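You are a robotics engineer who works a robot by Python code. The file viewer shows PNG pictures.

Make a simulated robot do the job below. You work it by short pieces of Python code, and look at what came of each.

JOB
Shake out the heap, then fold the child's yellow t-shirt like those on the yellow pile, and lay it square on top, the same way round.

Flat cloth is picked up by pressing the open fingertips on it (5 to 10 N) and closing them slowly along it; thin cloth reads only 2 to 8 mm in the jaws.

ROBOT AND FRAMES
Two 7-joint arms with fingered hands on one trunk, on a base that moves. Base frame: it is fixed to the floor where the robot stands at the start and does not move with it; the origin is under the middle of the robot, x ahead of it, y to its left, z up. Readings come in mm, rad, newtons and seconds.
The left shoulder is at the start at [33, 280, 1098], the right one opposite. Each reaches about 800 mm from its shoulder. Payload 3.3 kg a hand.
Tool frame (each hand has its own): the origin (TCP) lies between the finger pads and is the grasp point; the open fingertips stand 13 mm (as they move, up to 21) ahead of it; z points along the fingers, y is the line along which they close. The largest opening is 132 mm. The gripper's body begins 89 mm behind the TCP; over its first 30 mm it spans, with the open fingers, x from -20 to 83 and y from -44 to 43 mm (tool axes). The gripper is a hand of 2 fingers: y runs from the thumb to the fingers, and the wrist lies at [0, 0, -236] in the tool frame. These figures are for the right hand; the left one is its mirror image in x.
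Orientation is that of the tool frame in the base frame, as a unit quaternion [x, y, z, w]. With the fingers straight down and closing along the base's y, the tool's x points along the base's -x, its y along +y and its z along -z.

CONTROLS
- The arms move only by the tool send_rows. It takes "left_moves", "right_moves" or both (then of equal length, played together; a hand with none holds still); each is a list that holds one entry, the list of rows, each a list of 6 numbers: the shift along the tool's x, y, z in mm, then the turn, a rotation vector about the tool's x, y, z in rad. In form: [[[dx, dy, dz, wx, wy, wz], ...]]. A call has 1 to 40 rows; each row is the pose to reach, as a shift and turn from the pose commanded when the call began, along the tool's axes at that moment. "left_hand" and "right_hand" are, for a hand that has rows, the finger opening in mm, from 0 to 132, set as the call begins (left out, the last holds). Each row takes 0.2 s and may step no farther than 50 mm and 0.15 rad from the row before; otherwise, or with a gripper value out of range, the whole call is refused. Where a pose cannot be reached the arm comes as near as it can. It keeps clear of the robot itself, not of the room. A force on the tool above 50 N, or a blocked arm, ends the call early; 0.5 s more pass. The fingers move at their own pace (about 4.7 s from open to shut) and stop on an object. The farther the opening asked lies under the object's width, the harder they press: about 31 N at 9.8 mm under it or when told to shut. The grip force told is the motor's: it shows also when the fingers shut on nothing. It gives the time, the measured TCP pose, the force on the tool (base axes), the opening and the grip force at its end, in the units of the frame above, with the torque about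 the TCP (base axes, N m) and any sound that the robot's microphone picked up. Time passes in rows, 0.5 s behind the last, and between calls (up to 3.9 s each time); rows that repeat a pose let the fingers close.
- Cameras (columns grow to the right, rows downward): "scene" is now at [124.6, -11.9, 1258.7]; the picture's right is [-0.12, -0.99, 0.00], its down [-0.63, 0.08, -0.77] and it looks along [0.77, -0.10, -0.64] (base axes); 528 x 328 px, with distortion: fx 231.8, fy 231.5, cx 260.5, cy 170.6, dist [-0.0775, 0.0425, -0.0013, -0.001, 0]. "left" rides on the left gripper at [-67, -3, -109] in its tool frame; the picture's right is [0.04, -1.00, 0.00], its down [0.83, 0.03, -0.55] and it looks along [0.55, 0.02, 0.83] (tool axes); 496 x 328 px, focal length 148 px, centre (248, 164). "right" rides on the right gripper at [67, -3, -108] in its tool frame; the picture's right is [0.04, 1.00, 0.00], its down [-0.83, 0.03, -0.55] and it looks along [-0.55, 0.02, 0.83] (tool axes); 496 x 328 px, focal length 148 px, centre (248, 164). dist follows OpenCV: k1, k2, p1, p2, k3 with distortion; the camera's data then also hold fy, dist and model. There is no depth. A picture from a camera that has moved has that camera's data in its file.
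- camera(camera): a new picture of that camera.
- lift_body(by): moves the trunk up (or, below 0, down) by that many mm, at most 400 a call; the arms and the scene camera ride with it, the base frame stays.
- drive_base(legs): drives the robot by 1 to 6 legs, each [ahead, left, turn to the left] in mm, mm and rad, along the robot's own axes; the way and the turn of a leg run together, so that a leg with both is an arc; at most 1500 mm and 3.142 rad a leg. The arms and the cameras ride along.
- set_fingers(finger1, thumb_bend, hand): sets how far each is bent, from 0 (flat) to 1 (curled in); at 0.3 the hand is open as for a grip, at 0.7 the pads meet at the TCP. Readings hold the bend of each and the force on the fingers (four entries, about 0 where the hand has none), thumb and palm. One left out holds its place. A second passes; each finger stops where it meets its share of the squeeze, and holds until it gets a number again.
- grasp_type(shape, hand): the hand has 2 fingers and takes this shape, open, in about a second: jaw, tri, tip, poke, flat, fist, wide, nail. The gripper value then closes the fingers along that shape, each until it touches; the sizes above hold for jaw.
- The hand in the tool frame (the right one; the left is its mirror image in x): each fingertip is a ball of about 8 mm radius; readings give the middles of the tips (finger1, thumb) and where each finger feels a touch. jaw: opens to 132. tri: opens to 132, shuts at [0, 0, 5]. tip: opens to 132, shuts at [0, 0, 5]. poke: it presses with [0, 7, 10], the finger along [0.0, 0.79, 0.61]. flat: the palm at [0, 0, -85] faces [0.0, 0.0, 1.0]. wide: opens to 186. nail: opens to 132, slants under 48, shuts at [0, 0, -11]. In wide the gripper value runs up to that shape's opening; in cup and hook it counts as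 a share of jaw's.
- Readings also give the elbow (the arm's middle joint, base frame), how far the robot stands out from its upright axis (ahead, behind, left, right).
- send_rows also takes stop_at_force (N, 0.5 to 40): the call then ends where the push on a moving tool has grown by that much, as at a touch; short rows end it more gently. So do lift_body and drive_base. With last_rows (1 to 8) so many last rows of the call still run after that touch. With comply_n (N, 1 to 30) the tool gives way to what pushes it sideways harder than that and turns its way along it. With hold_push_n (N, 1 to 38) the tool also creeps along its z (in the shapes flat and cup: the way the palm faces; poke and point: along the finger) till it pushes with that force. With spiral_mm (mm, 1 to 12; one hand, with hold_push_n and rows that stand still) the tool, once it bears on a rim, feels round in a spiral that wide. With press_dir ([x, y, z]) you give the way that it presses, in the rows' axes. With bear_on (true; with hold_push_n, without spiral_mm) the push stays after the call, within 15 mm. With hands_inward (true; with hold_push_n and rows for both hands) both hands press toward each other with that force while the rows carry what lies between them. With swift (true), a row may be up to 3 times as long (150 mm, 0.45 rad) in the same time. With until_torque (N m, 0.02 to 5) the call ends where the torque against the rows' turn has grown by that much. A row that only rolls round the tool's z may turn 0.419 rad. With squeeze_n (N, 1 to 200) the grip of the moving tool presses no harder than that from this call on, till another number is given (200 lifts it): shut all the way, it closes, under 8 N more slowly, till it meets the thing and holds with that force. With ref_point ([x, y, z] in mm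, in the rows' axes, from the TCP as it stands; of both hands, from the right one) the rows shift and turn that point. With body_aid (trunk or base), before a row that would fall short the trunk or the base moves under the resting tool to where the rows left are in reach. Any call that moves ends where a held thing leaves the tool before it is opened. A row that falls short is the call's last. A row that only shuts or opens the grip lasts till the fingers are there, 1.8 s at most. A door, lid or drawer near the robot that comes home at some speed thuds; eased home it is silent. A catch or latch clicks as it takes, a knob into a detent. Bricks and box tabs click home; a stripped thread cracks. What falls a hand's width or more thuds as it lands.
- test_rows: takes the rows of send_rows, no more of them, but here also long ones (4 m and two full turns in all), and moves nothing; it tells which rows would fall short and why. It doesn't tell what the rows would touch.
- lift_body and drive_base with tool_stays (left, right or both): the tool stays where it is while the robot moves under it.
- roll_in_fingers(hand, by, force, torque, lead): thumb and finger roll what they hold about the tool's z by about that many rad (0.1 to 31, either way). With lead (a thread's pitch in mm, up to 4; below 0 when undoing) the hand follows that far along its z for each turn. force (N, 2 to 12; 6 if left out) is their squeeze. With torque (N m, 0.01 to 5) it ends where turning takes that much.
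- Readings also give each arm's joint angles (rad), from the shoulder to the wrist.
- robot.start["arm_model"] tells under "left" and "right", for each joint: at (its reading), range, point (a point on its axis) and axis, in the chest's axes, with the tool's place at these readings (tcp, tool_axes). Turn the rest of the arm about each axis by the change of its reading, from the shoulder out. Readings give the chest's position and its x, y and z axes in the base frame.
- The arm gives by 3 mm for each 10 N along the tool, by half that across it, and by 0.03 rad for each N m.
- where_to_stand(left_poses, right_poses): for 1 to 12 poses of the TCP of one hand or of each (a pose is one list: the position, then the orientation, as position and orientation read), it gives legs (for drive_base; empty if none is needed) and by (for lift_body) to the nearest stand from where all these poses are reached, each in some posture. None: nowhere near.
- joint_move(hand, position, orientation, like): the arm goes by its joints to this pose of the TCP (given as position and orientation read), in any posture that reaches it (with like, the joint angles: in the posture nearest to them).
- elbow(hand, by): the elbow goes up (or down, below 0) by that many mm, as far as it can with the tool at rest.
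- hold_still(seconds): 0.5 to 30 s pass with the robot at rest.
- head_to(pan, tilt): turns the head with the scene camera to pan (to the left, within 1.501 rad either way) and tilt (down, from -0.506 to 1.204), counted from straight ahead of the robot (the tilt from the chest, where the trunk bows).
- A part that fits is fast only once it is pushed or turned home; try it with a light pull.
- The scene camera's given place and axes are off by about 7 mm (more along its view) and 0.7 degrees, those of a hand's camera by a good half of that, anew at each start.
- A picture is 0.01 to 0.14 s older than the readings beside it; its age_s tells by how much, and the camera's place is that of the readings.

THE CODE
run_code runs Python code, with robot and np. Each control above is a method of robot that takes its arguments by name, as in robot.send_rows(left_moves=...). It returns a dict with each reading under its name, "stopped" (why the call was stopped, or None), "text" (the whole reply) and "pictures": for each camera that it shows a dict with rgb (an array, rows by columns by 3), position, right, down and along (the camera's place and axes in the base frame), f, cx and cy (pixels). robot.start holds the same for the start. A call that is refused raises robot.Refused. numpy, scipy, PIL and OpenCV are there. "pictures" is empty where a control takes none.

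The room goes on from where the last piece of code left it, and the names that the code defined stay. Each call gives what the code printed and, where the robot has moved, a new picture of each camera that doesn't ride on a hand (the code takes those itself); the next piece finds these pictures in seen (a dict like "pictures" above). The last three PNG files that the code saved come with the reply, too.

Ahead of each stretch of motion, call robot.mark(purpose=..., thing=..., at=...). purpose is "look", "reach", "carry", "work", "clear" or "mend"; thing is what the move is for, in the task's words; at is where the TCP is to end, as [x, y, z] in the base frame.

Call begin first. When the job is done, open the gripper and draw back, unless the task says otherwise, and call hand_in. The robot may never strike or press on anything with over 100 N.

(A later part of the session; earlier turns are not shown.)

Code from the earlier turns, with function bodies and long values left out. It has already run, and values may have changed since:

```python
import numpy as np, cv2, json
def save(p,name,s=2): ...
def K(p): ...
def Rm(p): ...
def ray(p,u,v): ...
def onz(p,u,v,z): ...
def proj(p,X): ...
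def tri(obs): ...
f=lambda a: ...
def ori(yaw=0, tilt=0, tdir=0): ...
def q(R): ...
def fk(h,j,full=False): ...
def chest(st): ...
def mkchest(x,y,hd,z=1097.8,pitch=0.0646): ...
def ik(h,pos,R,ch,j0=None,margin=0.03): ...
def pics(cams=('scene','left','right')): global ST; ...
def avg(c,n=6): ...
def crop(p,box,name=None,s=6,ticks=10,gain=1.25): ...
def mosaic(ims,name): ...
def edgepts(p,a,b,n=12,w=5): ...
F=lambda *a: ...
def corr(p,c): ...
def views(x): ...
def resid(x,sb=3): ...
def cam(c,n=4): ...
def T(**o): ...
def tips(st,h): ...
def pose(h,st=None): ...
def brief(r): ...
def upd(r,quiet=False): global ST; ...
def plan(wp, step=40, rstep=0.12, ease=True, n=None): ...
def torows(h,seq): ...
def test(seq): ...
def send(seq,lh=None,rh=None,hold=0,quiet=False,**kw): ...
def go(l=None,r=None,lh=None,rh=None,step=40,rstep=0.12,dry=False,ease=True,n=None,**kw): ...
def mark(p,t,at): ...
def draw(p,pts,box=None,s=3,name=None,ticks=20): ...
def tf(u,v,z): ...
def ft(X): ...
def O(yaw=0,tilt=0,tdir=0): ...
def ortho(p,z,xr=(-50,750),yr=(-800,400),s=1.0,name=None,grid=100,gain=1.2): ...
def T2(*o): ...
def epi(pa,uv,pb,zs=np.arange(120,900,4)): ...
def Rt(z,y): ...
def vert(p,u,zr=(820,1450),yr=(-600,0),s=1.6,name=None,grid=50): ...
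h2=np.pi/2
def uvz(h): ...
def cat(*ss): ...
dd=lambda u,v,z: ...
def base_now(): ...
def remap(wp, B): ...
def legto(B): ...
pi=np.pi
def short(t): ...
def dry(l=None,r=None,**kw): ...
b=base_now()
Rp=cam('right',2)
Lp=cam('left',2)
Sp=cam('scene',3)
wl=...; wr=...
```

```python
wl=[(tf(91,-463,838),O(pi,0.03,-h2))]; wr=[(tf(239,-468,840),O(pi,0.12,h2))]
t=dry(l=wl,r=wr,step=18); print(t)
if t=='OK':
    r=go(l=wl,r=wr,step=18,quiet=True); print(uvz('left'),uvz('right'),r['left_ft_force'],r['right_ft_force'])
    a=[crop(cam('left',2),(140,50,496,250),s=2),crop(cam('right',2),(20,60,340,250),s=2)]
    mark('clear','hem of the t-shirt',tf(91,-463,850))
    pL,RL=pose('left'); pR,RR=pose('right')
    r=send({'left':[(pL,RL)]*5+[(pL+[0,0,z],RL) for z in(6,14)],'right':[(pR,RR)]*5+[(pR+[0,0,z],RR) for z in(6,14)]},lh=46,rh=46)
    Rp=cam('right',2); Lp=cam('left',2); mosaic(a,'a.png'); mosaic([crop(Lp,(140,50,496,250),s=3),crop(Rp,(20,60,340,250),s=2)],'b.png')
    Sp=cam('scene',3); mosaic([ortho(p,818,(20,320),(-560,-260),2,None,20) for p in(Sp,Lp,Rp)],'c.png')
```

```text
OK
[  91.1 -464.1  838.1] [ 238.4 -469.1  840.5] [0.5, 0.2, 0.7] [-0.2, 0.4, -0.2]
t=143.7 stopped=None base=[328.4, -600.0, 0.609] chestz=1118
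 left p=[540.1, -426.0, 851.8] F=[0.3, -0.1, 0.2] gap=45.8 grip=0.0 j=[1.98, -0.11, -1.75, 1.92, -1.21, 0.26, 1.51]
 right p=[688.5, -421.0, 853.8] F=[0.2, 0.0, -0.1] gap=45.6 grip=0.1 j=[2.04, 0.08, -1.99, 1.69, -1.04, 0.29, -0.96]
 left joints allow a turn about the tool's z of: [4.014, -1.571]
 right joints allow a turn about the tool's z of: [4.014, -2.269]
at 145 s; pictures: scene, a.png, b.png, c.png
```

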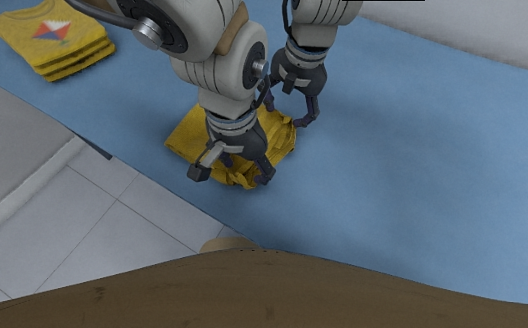

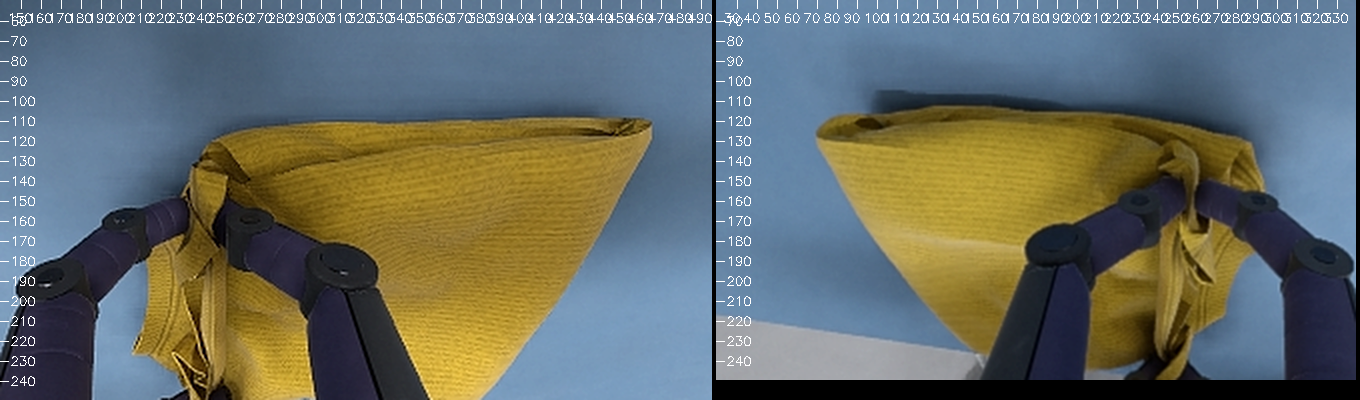

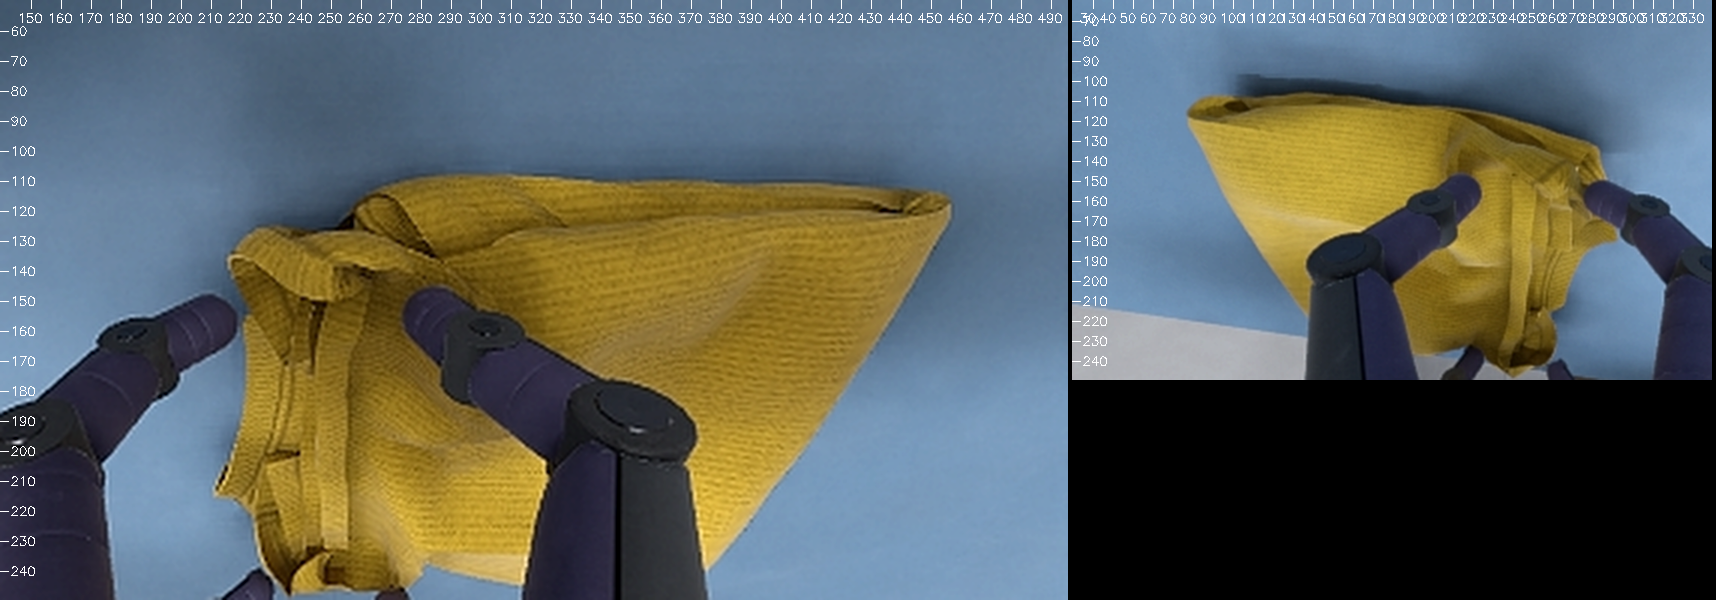

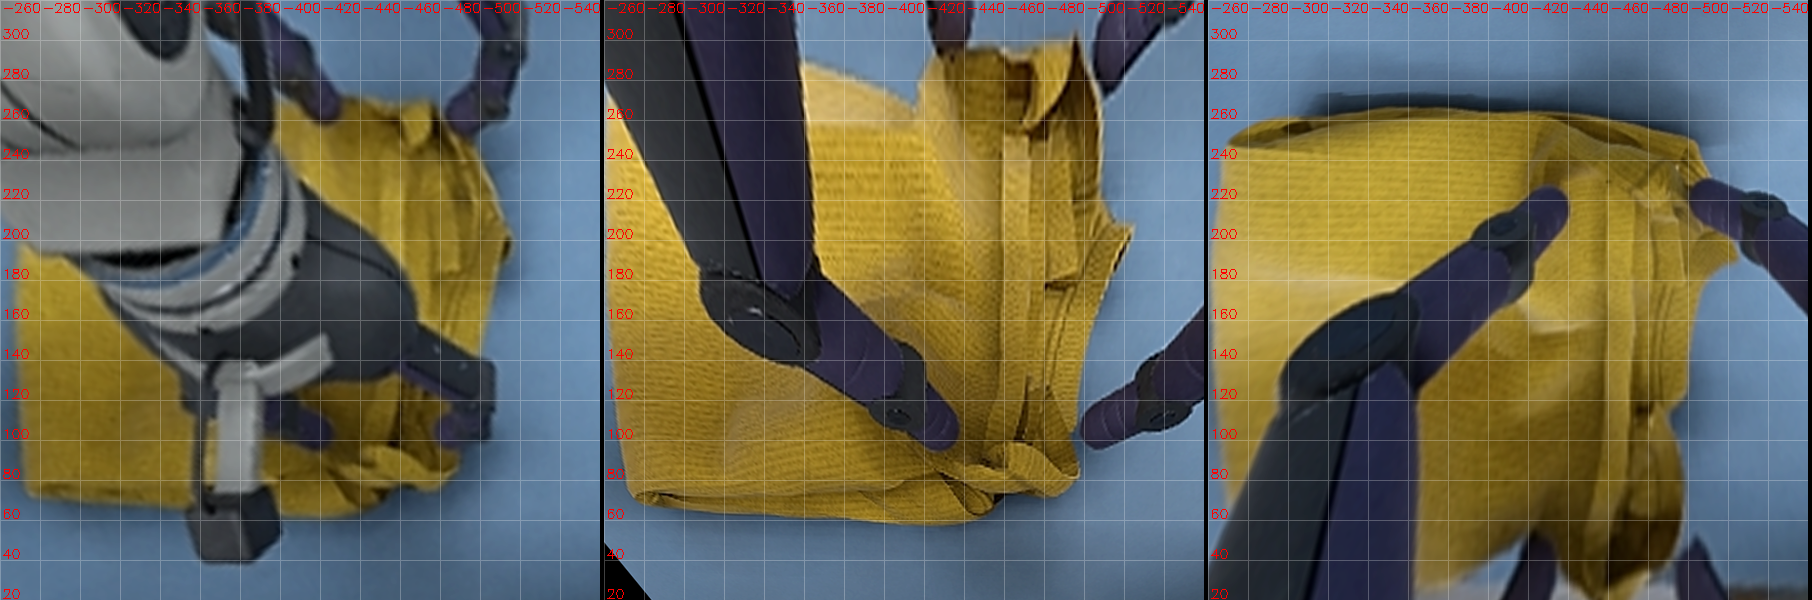

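```python
Sp=cam('scene',6); Rp=cam('right',4); Lp=cam('left',4)
crop(Lp,(190,95,330,260),'a.png',7,gain=1.5); crop(Rp,(185,100,310,260),'b.png',7); crop(Sp,(200,90,320,200),'c.png',9,gain=1.4)
```

```text
at 145 s; pictures: a.png, b.png, c.png
```

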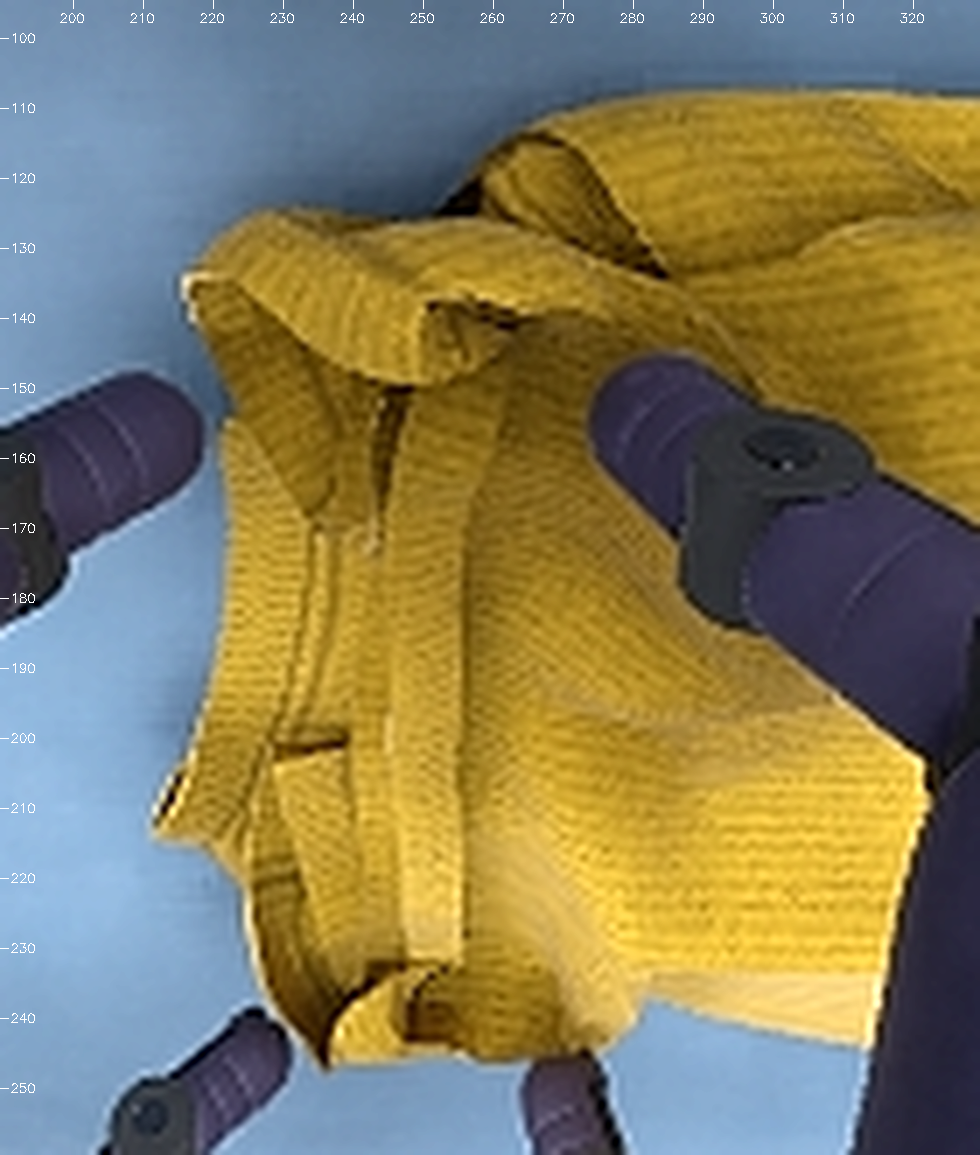

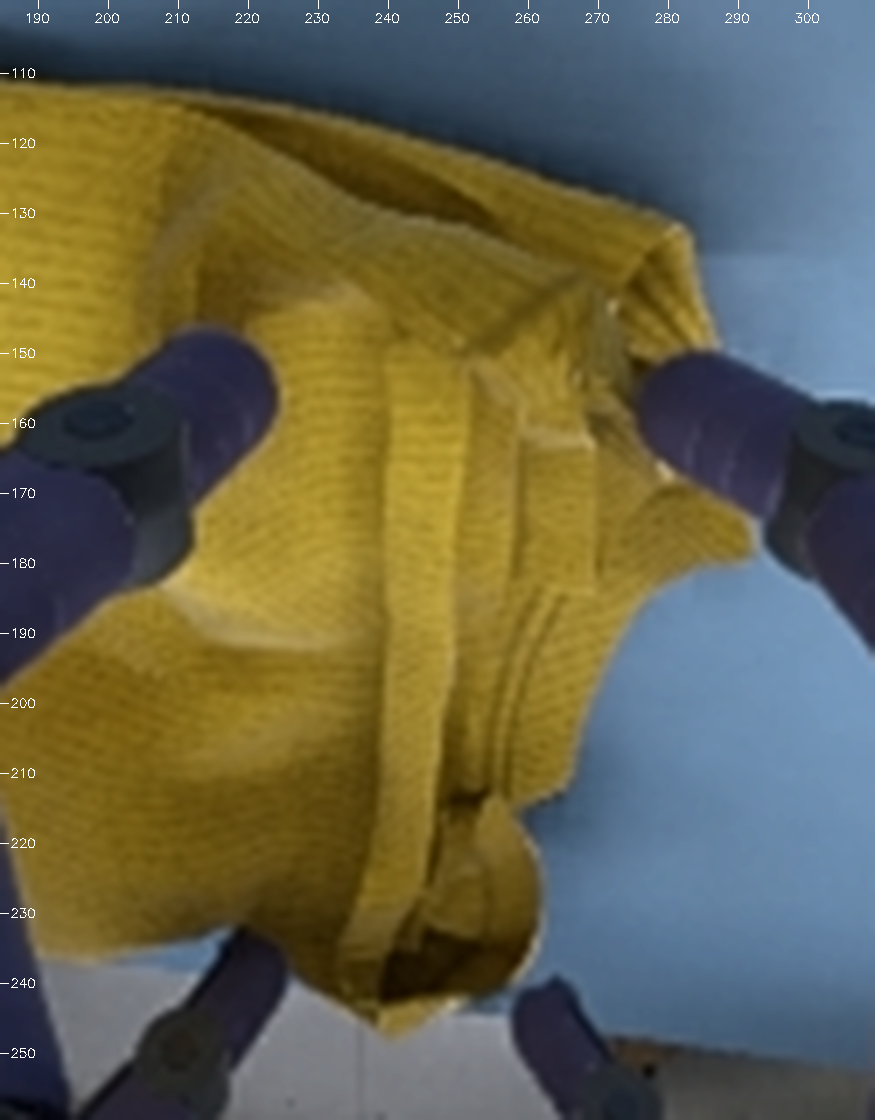

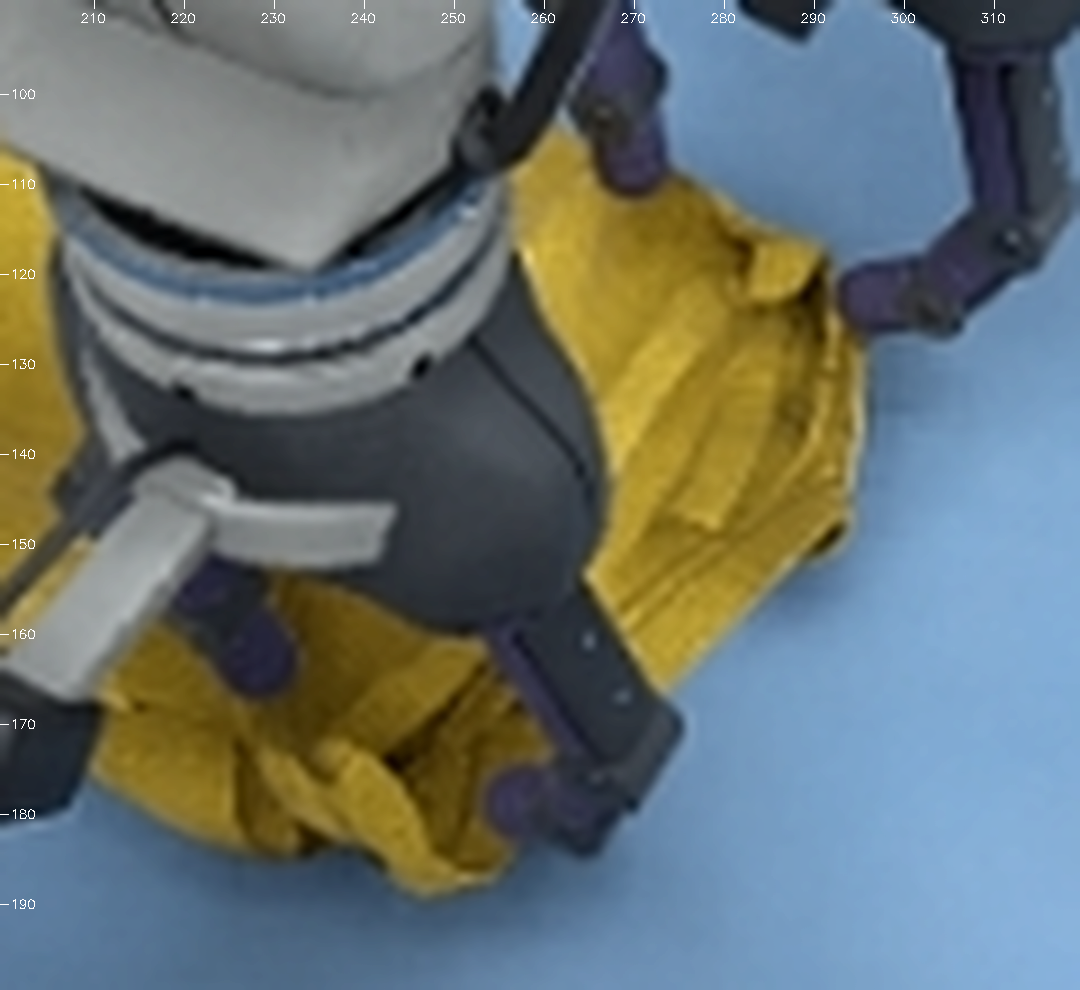

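```python
RQ=O(pi,0.19,h2)
wl=[(tf(97,-473,845),RQ),(tf(97,-473,820),RQ)]; wr=[(tf(243,-486,848),RQ),(tf(243,-486,820),RQ)]
print('here',dry(l=wl,r=wr,step=20))
for tl in (0.14,0.1): print(tl,dry(l=[(p,O(pi,tl,h2)) for p,_ in wl],r=wr,step=20))
b=base_now()
for dv in (-30,-50): 
    B=[b[0]-5,b[1]+dv,b[2]]; print(dv,dry(l=remap(wl,B),r=remap(wr,B),step=20))
```

```text
here left hand would fall short: row 2, 3, 4 (row 2: the arm would meet the robot's body; short by 6.0 mm and 0.087 rad; the last pose is in reach with the trunk moved by -150
0.14 left hand would fall short: row 2, 3, 4 (row 2: the arm would meet the robot's body; short by 5.0 mm and 0.052 rad; the last pose is in reach with the trunk moved by -150
0.1 OK
-30 OK
-50 OK
at 145 s; pictures: scene
```

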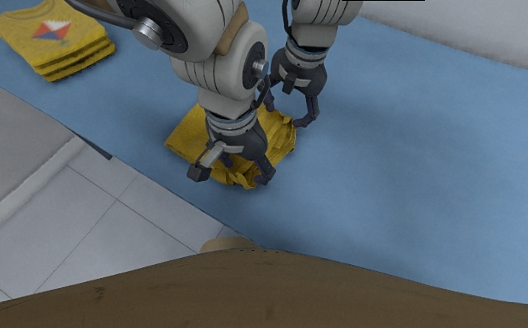

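```python
def O2(yaw,tu,tv): return O(yaw,np.hypot(tu,tv),np.arctan2(tv,tu))
for tu in (0.1,0.2,0.3):
    RQL=O2(pi,tu,0.19); print(tu,dry(l=[(p,RQL) for p,_ in wl],r=wr,step=20))
```

```text
0.1 left hand would fall short: row 3, 4, 5 (row 3: the arm would meet the robot's body; short by 10.0 mm and 0.105 rad; the last pose is in reach with the trunk moved by -15
0.2 left hand would fall short: row 3, 4, 5 (row 3: the arm would meet the robot's body; short by 7.0 mm and 0.122 rad; the last pose is in reach with the trunk moved by 100.
0.3 left hand would fall short: row 3, 4, 5 (row 3: the arm would meet the robot's body; short by 5.0 mm and 0.14 rad; the last pose is in reach with the trunk moved by 100.0
at 145 s; pictures: scene
```

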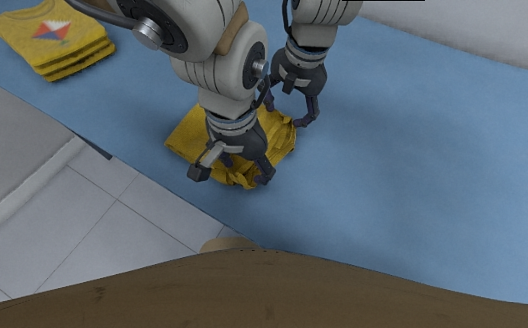

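```python
mark('reach','open end of the folded t-shirt',wl[-1][0])
b=base_now(); r=upd(robot.drive_base(legs=[legto([b[0]-6,b[1]-38,b[2]])],tool_stays='both'),True); print(r['stopped'],base_now(),uvz('left'),uvz('right'))
t=dry(l=wl,r=wr,step=15); print(t)
if t=='OK':
    r=go(l=wl,r=wr,step=15); print(uvz('left'),uvz('right'))
    Rp=cam('right',3); Lp=cam('left',3); mosaic([crop(Lp,(170,95,330,230),s=5,gain=1.5),crop(Rp,(170,95,330,230),s=5)],'a.png')
    crop(cam('scene',3),(180,80,320,200),'b.png',7)
```

```text
None [-137.3   -654.5      0.541] [  90.3 -464.6  852.1] [ 238.4 -469.8  853.9]
OK
t=148.8 stopped=None base=[326.2, -632.5, 0.613] chestz=1118
 left p=[546.8, -434.9, 820.8] F=[0.0, 0.1, 1.9] gap=46.0 grip=0.1 j=[1.94, -0.28, -1.86, 1.77, -1.34, 0.21, 1.47]
 right p=[693.5, -436.6, 820.0] F=[0.1, -0.3, 0.8] gap=45.8 grip=0.1 j=[1.94, 0.07, -2.03, 1.62, -0.96, 0.18, -1.01]
 left joints allow a turn about the tool's z of: [0.0, -1.571]
 right joints allow a turn about the tool's z of: [4.189, -2.269]
[  97.1 -473.1  820.8] [ 243.3 -485.4  820. ]
at 150 s; pictures: scene, a.png, b.png
```

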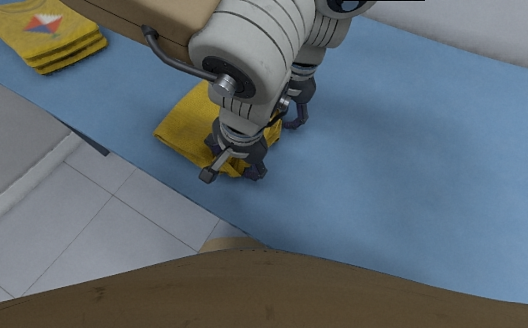

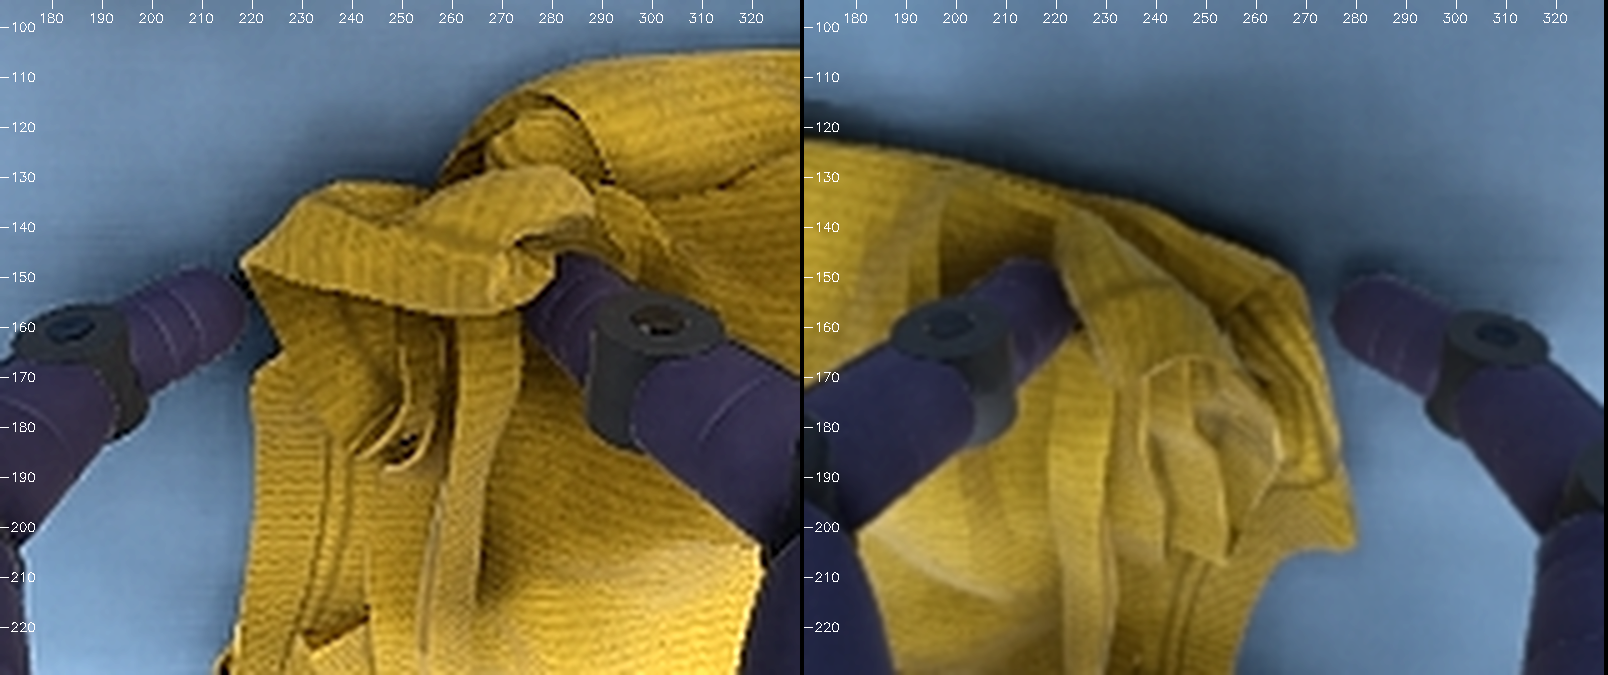

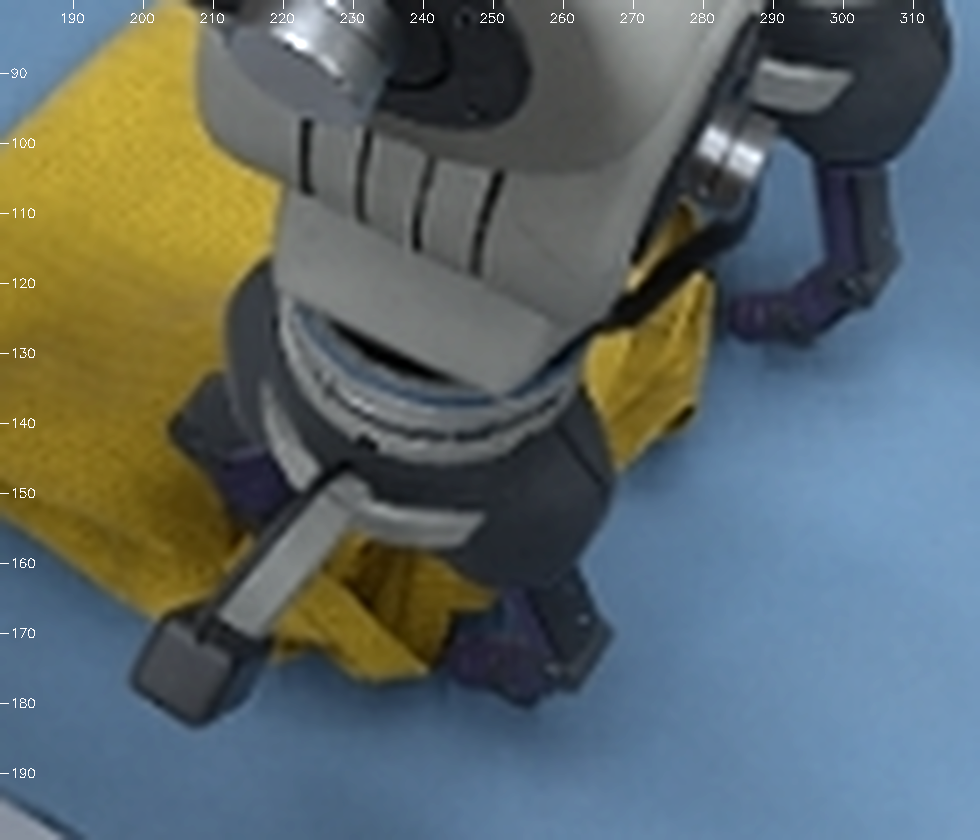

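```python
mark('work','pinch the folded t-shirt',wl[-1][0])
r=send({'left':[pose('left')]*2,'right':[pose('right')]*2},hold_push_n=6,quiet=True); print(uvz('left'),uvz('right'),r['left_ft_force'],r['right_ft_force'],r['stopped'])
r=send({'left':[pose('left')]*10,'right':[pose('right')]*10},lh=0,rh=0,hold_push_n=6); print(uvz('left'),uvz('right'))
Rp=cam('right',3); Lp=cam('left',3); mosaic([crop(Lp,(170,95,330,230),s=5,gain=1.5),crop(Rp,(170,95,330,230),s=5)],'a.png')
crop(cam('scene',3),(130,60,330,200),'b.png',6)
```

```text
[  96.8 -473.   820. ] [ 243.  -484.9  819.3] [0.7, 0.1, 3.7] [0.5, -1.5, 6.4] None
t=155.2 stopped=None base=[326.2, -632.5, 0.613] chestz=1118
 left p=[546.6, -433.2, 817.9] F=[0.9, 1.2, 6.6] gap=10.3 grip=31.6 j=[1.93, -0.28, -1.86, 1.77, -1.34, 0.2, 1.47]
 right p=[692.8, -434.1, 817.1] F=[-1.4, 1.1, 5.5] gap=3.5 grip=31.2 j=[1.92, 0.06, -2.03, 1.62, -0.95, 0.18, -1.02]
 left joints allow a turn about the tool's z of: [0.0, -1.571]
 right joints allow a turn about the tool's z of: [4.189, -2.269]
[  97.  -471.4  817.9] [ 242.8 -482.8  817.1]
at 157 s; pictures: scene, a.png, b.png
```

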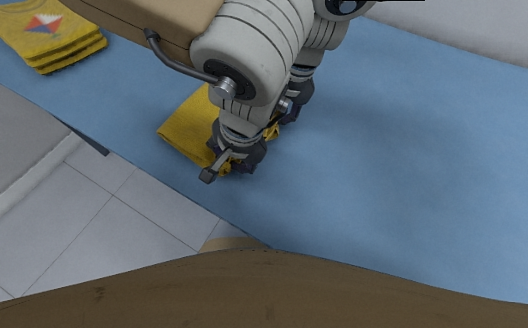

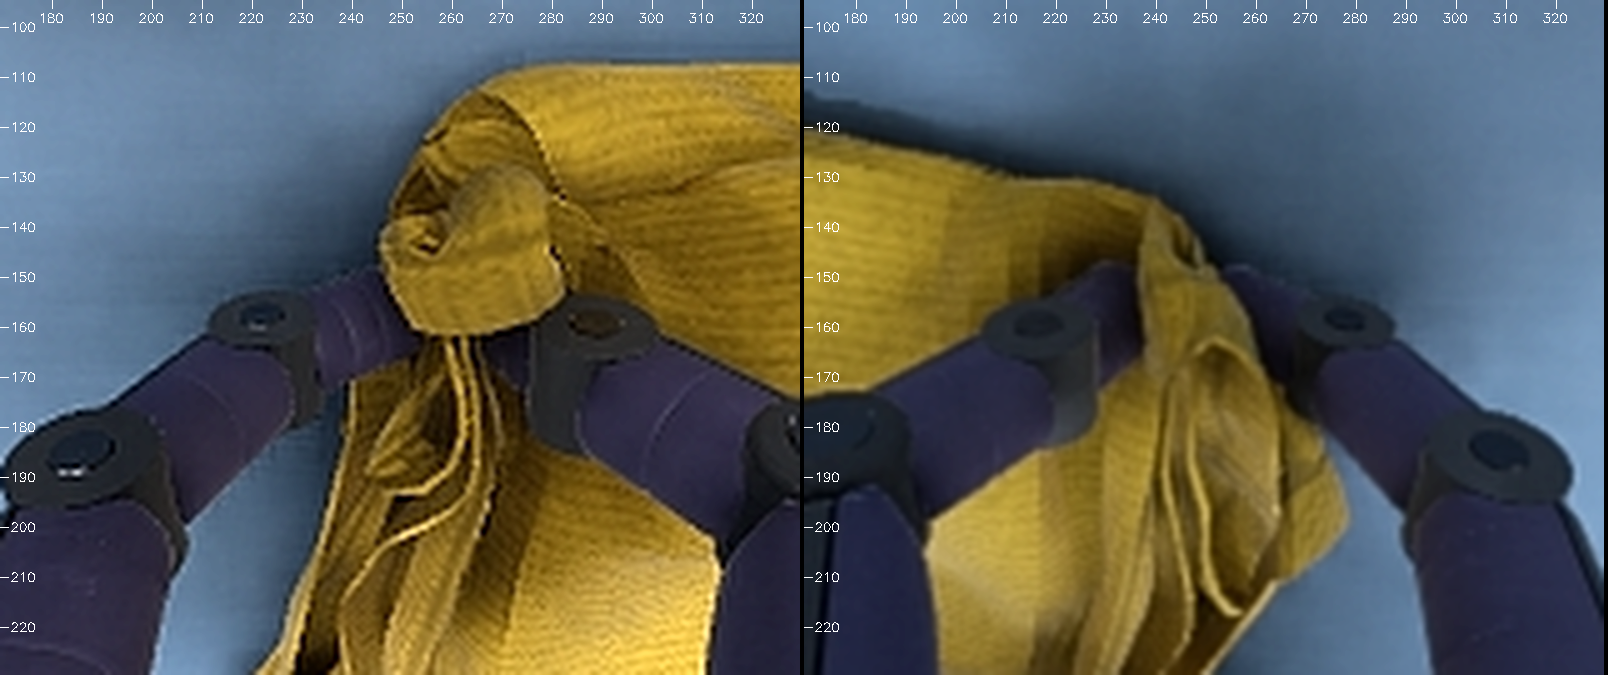

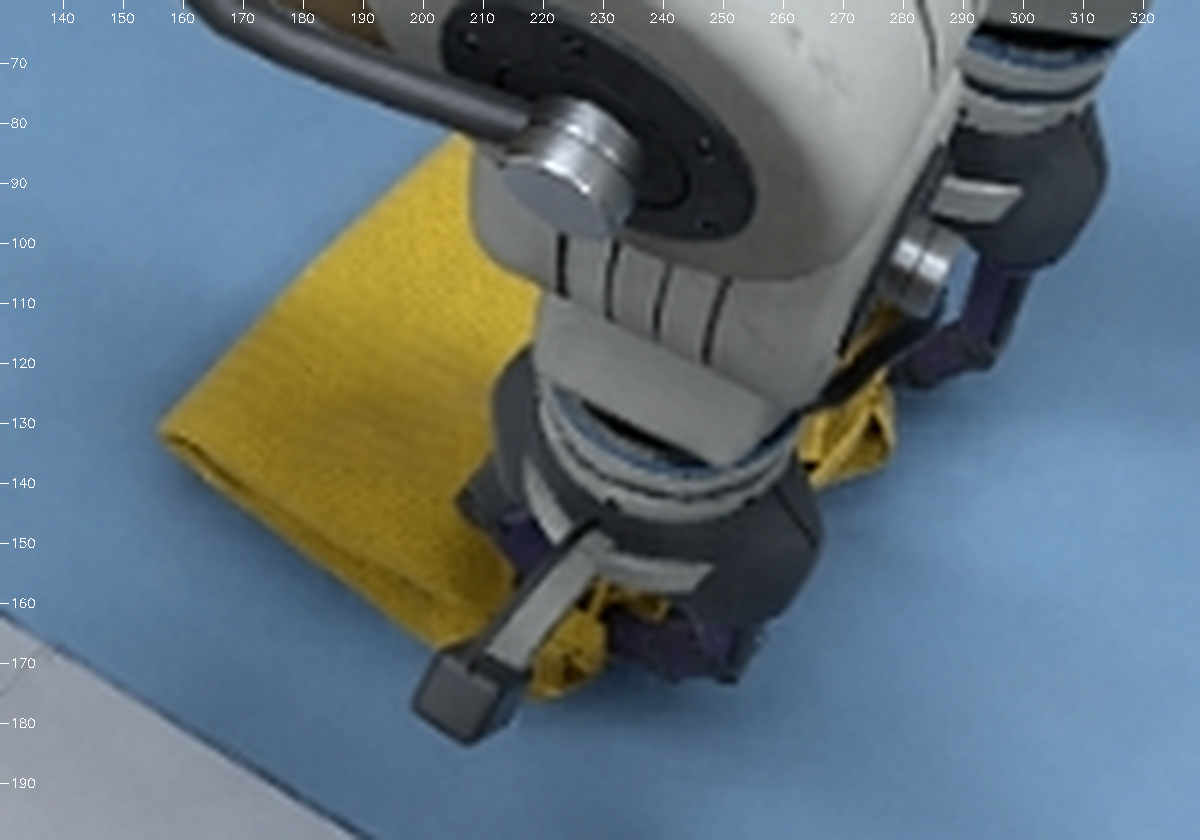

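```python
wl=[(tf(97,-460,878),O(pi,0.12,h2))]; wr=[(tf(243,-471,878),O(pi,0.15,h2))]
t=dry(l=wl,r=wr,step=15); print(t)
if t=='OK':
    mark('carry','the folded t-shirt',tf(97,-440,1080))
    r=go(l=wl,r=wr,step=15)
    Rp=cam('right',2); Lp=cam('left',2); mosaic([crop(Lp,(170,80,430,260),s=3,gain=1.5),crop(Rp,(90,80,330,260),s=4)],'a.png')
    crop(cam('scene',2),(130,60,330,200),'b.png',6,gain=1.5)
```

```text
OK
t=163.1 stopped=None base=[326.2, -632.5, 0.613] chestz=1118
 left p=[545.2, -422.8, 876.8] F=[0.8, 0.2, -0.5] gap=10.0 grip=30.4 j=[2.14, -0.15, -1.83, 1.87, -1.23, 0.38, 1.46]
 right p=[691.4, -422.8, 875.1] F=[-0.3, 0.1, -0.2] gap=3.4 grip=31.1 j=[2.05, -0.0, -1.98, 1.51, -1.05, 0.38, -1.04]
 left joints allow a turn about the tool's z of: [3.316, -1.571]
 right joints allow a turn about the tool's z of: [4.189, -2.269]
at 163 s; pictures: scene, a.png, b.png
```

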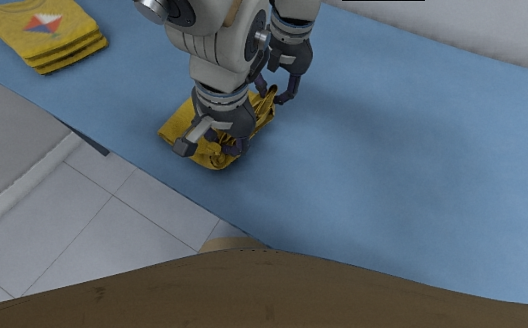

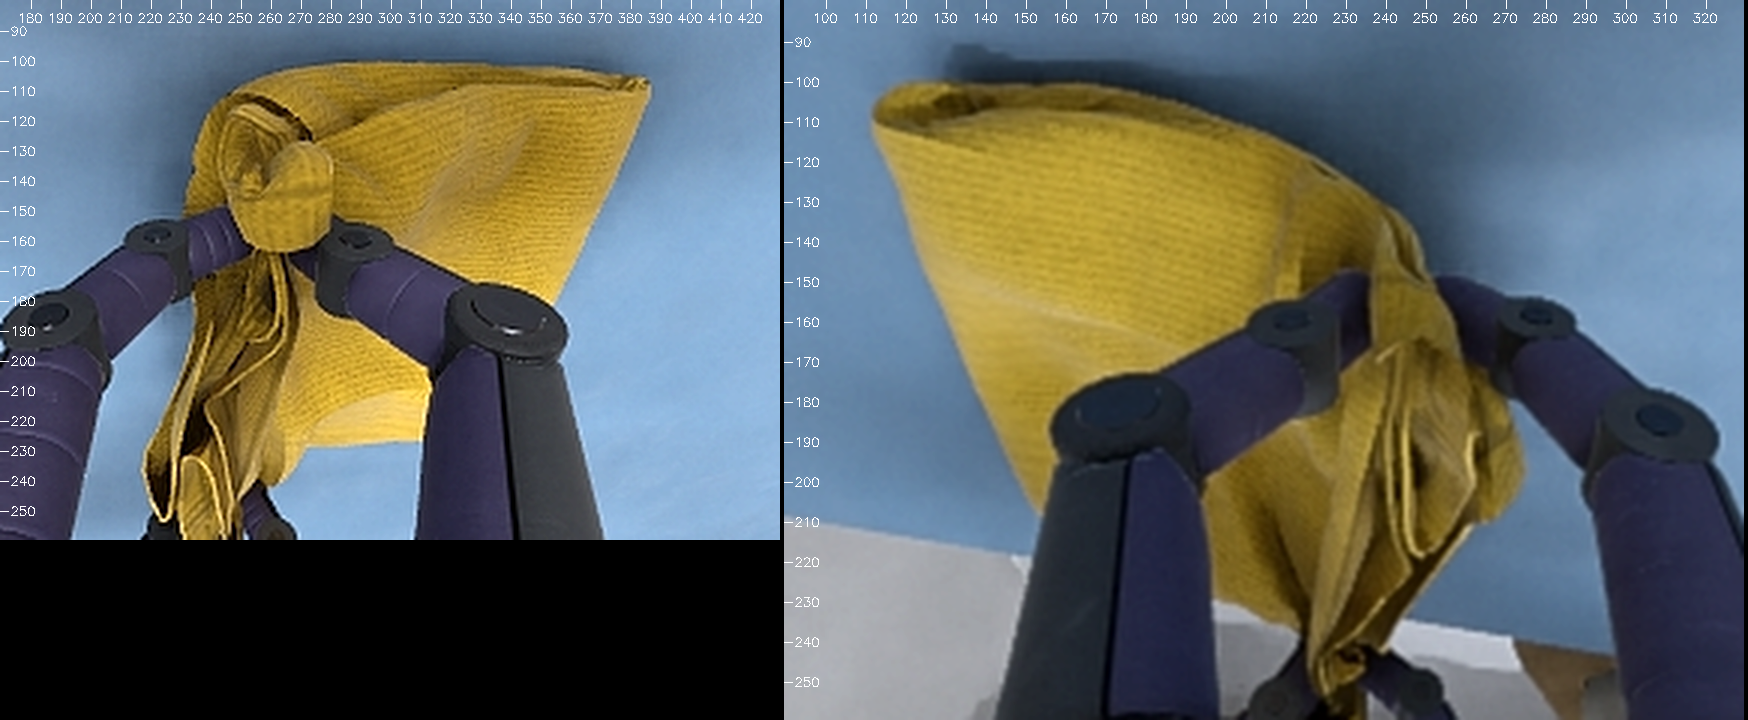

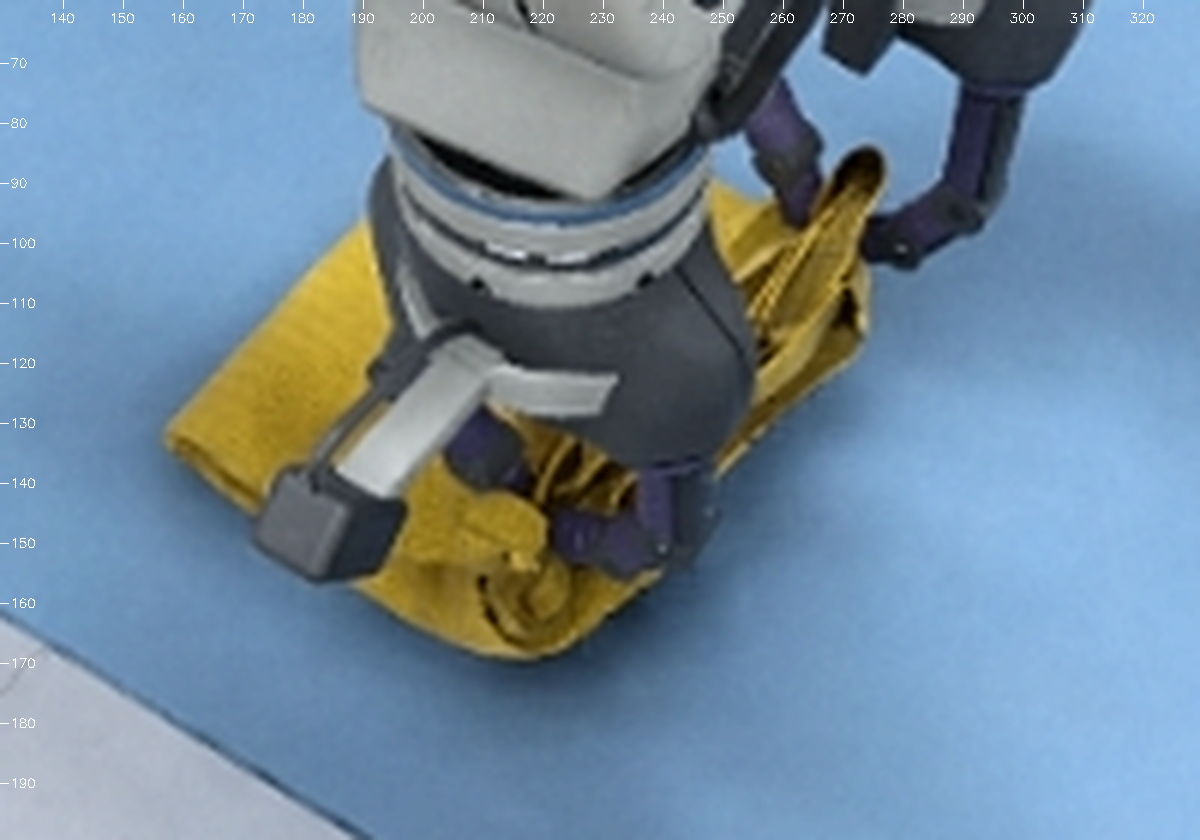

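```python
Sp=cam('scene',5); Lp=cam('left',4); Rp=cam('right',4)
crop(Lp,(205,90,325,270),'a.png',7,gain=1.7); crop(Sp,(185,75,290,180),'b.png',10,gain=1.7)
for l,s_ in [((247,112),(217,168.5)),((257,111),(211,161)),((266,128),(214,144)),((217,237),(274,116)),((231,150),(240,155))]: print(l,T2((Lp,)+l,(Sp,)+s_))
```

```text
(247, 112) (array([  63.1, -458.3,  857. ]), [1.2, 1.2])
(257, 111) (array([  55.3, -457.2,  895.4]), [3.5, 3.5])
(266, 128) (array([  63.7, -458.4,  925. ]), [11.5, 11.5])
(217, 237) (array([ 199.8, -500.7,  880.9]), [2.4, 2.4])
(231, 150) (array([ 112.2, -474.2,  836.4]), [4.8, 4.8])
at 163 s; pictures: a.png, b.png
```

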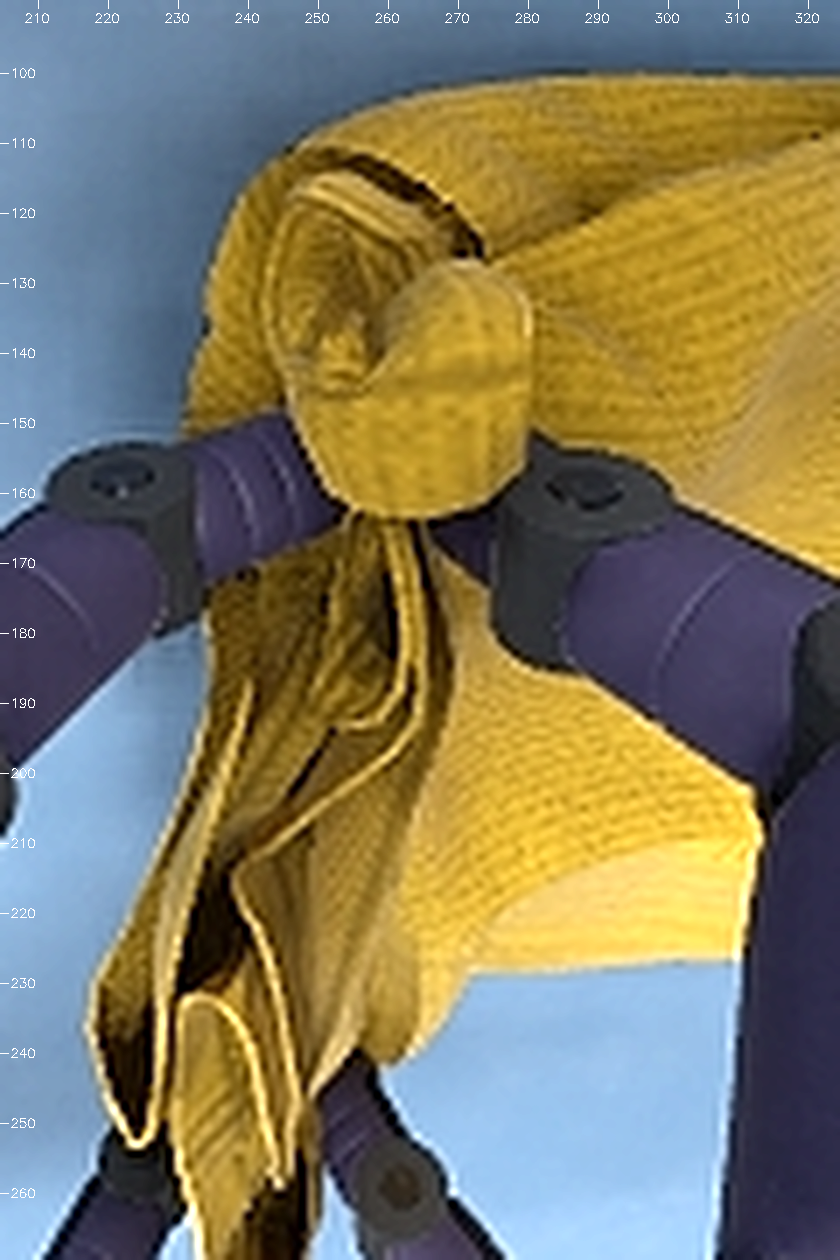

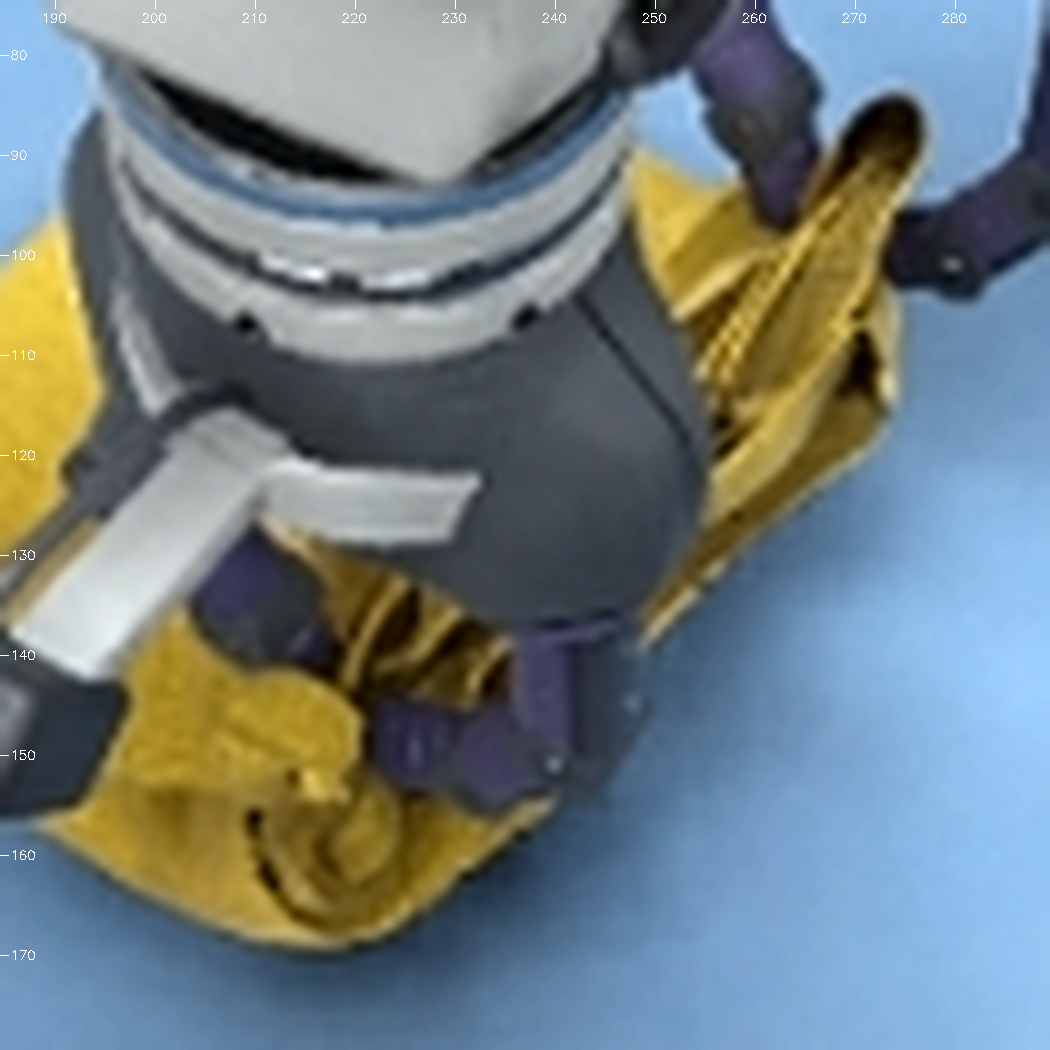

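```python
Av=np.array([0.233,0.972]); Bv=np.array([0.972,-0.233]); Fp=np.array([161,71.])
def pf(a,b,z): x=Fp+a*Av+b*Bv; return tf(x[0],x[1],z)
def fp(X): x=ft(X); d=x[:2]-Fp; return np.round([d@Av,d@Bv,x[2]],1)
b=base_now()
wl=[(tf(99,-478,960),O(pi,0.02,-h2)),(tf(102,-520,1022),O(pi,0.2,-h2))]; wr=[(tf(245,-486,966),O(pi,0.02,h2)),(tf(248,-528,1034),O(pi,0.12,-h2))]
print('lift',dry(l=wl,r=wr,step=30))
YW=pi-0.15
for hd in (0.36,0.42,0.48):
  for yc in (0,8):
    c=ft(pf(186,9,0))[:2]; ub=-137; B=[ub,c[1]-(c[0]-ub)*np.tan(hd)-yc/np.cos(hd),hd]
    La=[(pf(110,-64,1022),O(YW,0.2,-h2)),(pf(160,-64,950),O(YW,0.15,-h2)),(pf(180,-64,890),O(YW,0.12,-h2))]
    Ra=[(pf(118,82,1034),O(YW,0.12,-h2)),(pf(172,82,955),O(YW,0.03,-h2)),(pf(192,82,892),O(YW,0.0,-h2))]
    print(np.round(B,2),yc,[ft(x[0]).round().tolist() for x in (remap(La,B)[0],remap(Ra,B)[0])],dry(l=wl+remap(La,B),r=wr+remap(Ra,B),step=30))
```

```text
lift OK
[-137.    117.92    0.36] 0 [[107.0, -534.0, 1022.0], [253.0, -534.0, 1034.0]] OK
[-137.    109.37    0.36] 8 [[105.0, -525.0, 1022.0], [251.0, -525.0, 1034.0]] right hand would fall short: row 10, 11, 12, 13 (row 10: the arm would meet the robot's body; short by 29.0 mm and 0.017 rad; the last pose is in reach with the trunk mov
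[-137.     93.35    0.42] 0 [[110.0, -524.0, 1022.0], [256.0, -533.0, 1034.0]] OK
[-137.     84.59    0.42] 8 [[109.0, -515.0, 1022.0], [255.0, -524.0, 1034.0]] right hand would fall short: row 9, 10, 11, 12, 13 (row 9: the arm would meet the robot's body; short by 19.0 mm and 0.017 rad; the last pose is in reach with the trunk m
[-137.     67.43    0.48] 0 [[116.0, -513.0, 1022.0], [261.0, -531.0, 1034.0]] right hand would fall short: row 10, 11, 12, 13 (row 10: the arm would meet the robot's body; short by 10.0 mm and 0.0 rad; another posture of the arm reaches the last po
[-137.     58.41    0.48] 8 [[116.0, -504.0, 1022.0], [261.0, -522.0, 1034.0]] right hand would fall short: row 10, 11, 12, 13, 14 (row 10: the arm would meet the robot's body; short by 28.0 mm and 0.017 rad; the last pose is in reach with the trunk
at 163 s; pictures: scene
```

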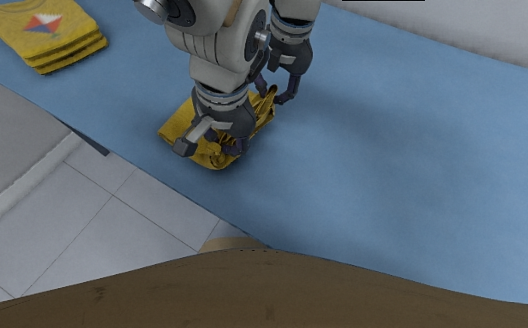

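```python
hd=0.40; c=ft(pf(186,9,0))[:2]; ub=-140; B3=[ub,c[1]-(c[0]-ub)*np.tan(hd)+8/np.cos(hd),hd]
La=[(pf(112,-64,1024),O(YW,0.22,-h2)),(pf(160,-64,950),O(YW,0.17,-h2)),(pf(180,-64,890),O(YW,0.13,-h2))]
Ra=[(pf(118,82,1036),O(YW,0.14,-h2)),(pf(172,82,955),O(YW,0.05,-h2)),(pf(192,82,892),O(YW,0.0,-h2))]
wl=[(tf(100,-478,960),O(pi,0.03,-h2))]+remap(La,B3)[:1]; wr=[(tf(246,-487,966),O(pi,0.0,h2))]+remap(Ra,B3)[:1]
t=dry(l=wl+remap(La,B3)[1:],r=wr+remap(Ra,B3)[1:],step=30); print(B3,t)
if t=='OK':
    mark('carry','the folded t-shirt',La[-1][0])
    r=go(l=wl,r=wr,step=24); print(uvz('left'),uvz('right'))
    Rp=cam('right',1); Lp=cam('left',1); Sp=cam('scene',1); save(Lp,'a.png',2); save(Rp,'b.png',2); save(Sp,'c.png',2)
```

```text
[-140, np.float64(109.09734989062096), 0.4] OK
t=165.9 stopped=None base=[326.2, -632.5, 0.613] chestz=1118
 left p=[566.2, -491.1, 1023.8] F=[0.7, -0.4, -0.2] gap=9.5 grip=30.7 j=[2.32, 0.01, -1.56, 1.71, -1.18, 0.71, 1.38]
 right p=[714.2, -491.2, 1035.3] F=[-0.3, -0.1, -0.5] gap=3.6 grip=31.0 j=[2.53, -0.22, -2.32, 1.25, -1.22, 1.15, -1.38]
 left joints allow a turn about the tool's z of: [4.887, -1.745]
 right joints allow a turn about the tool's z of: [4.538, -2.094]
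[ 112.4 -530.6 1023.8] [ 260.  -541.3 1035.3]
at 166 s; pictures: scene, a.png, b.png, c.png
```

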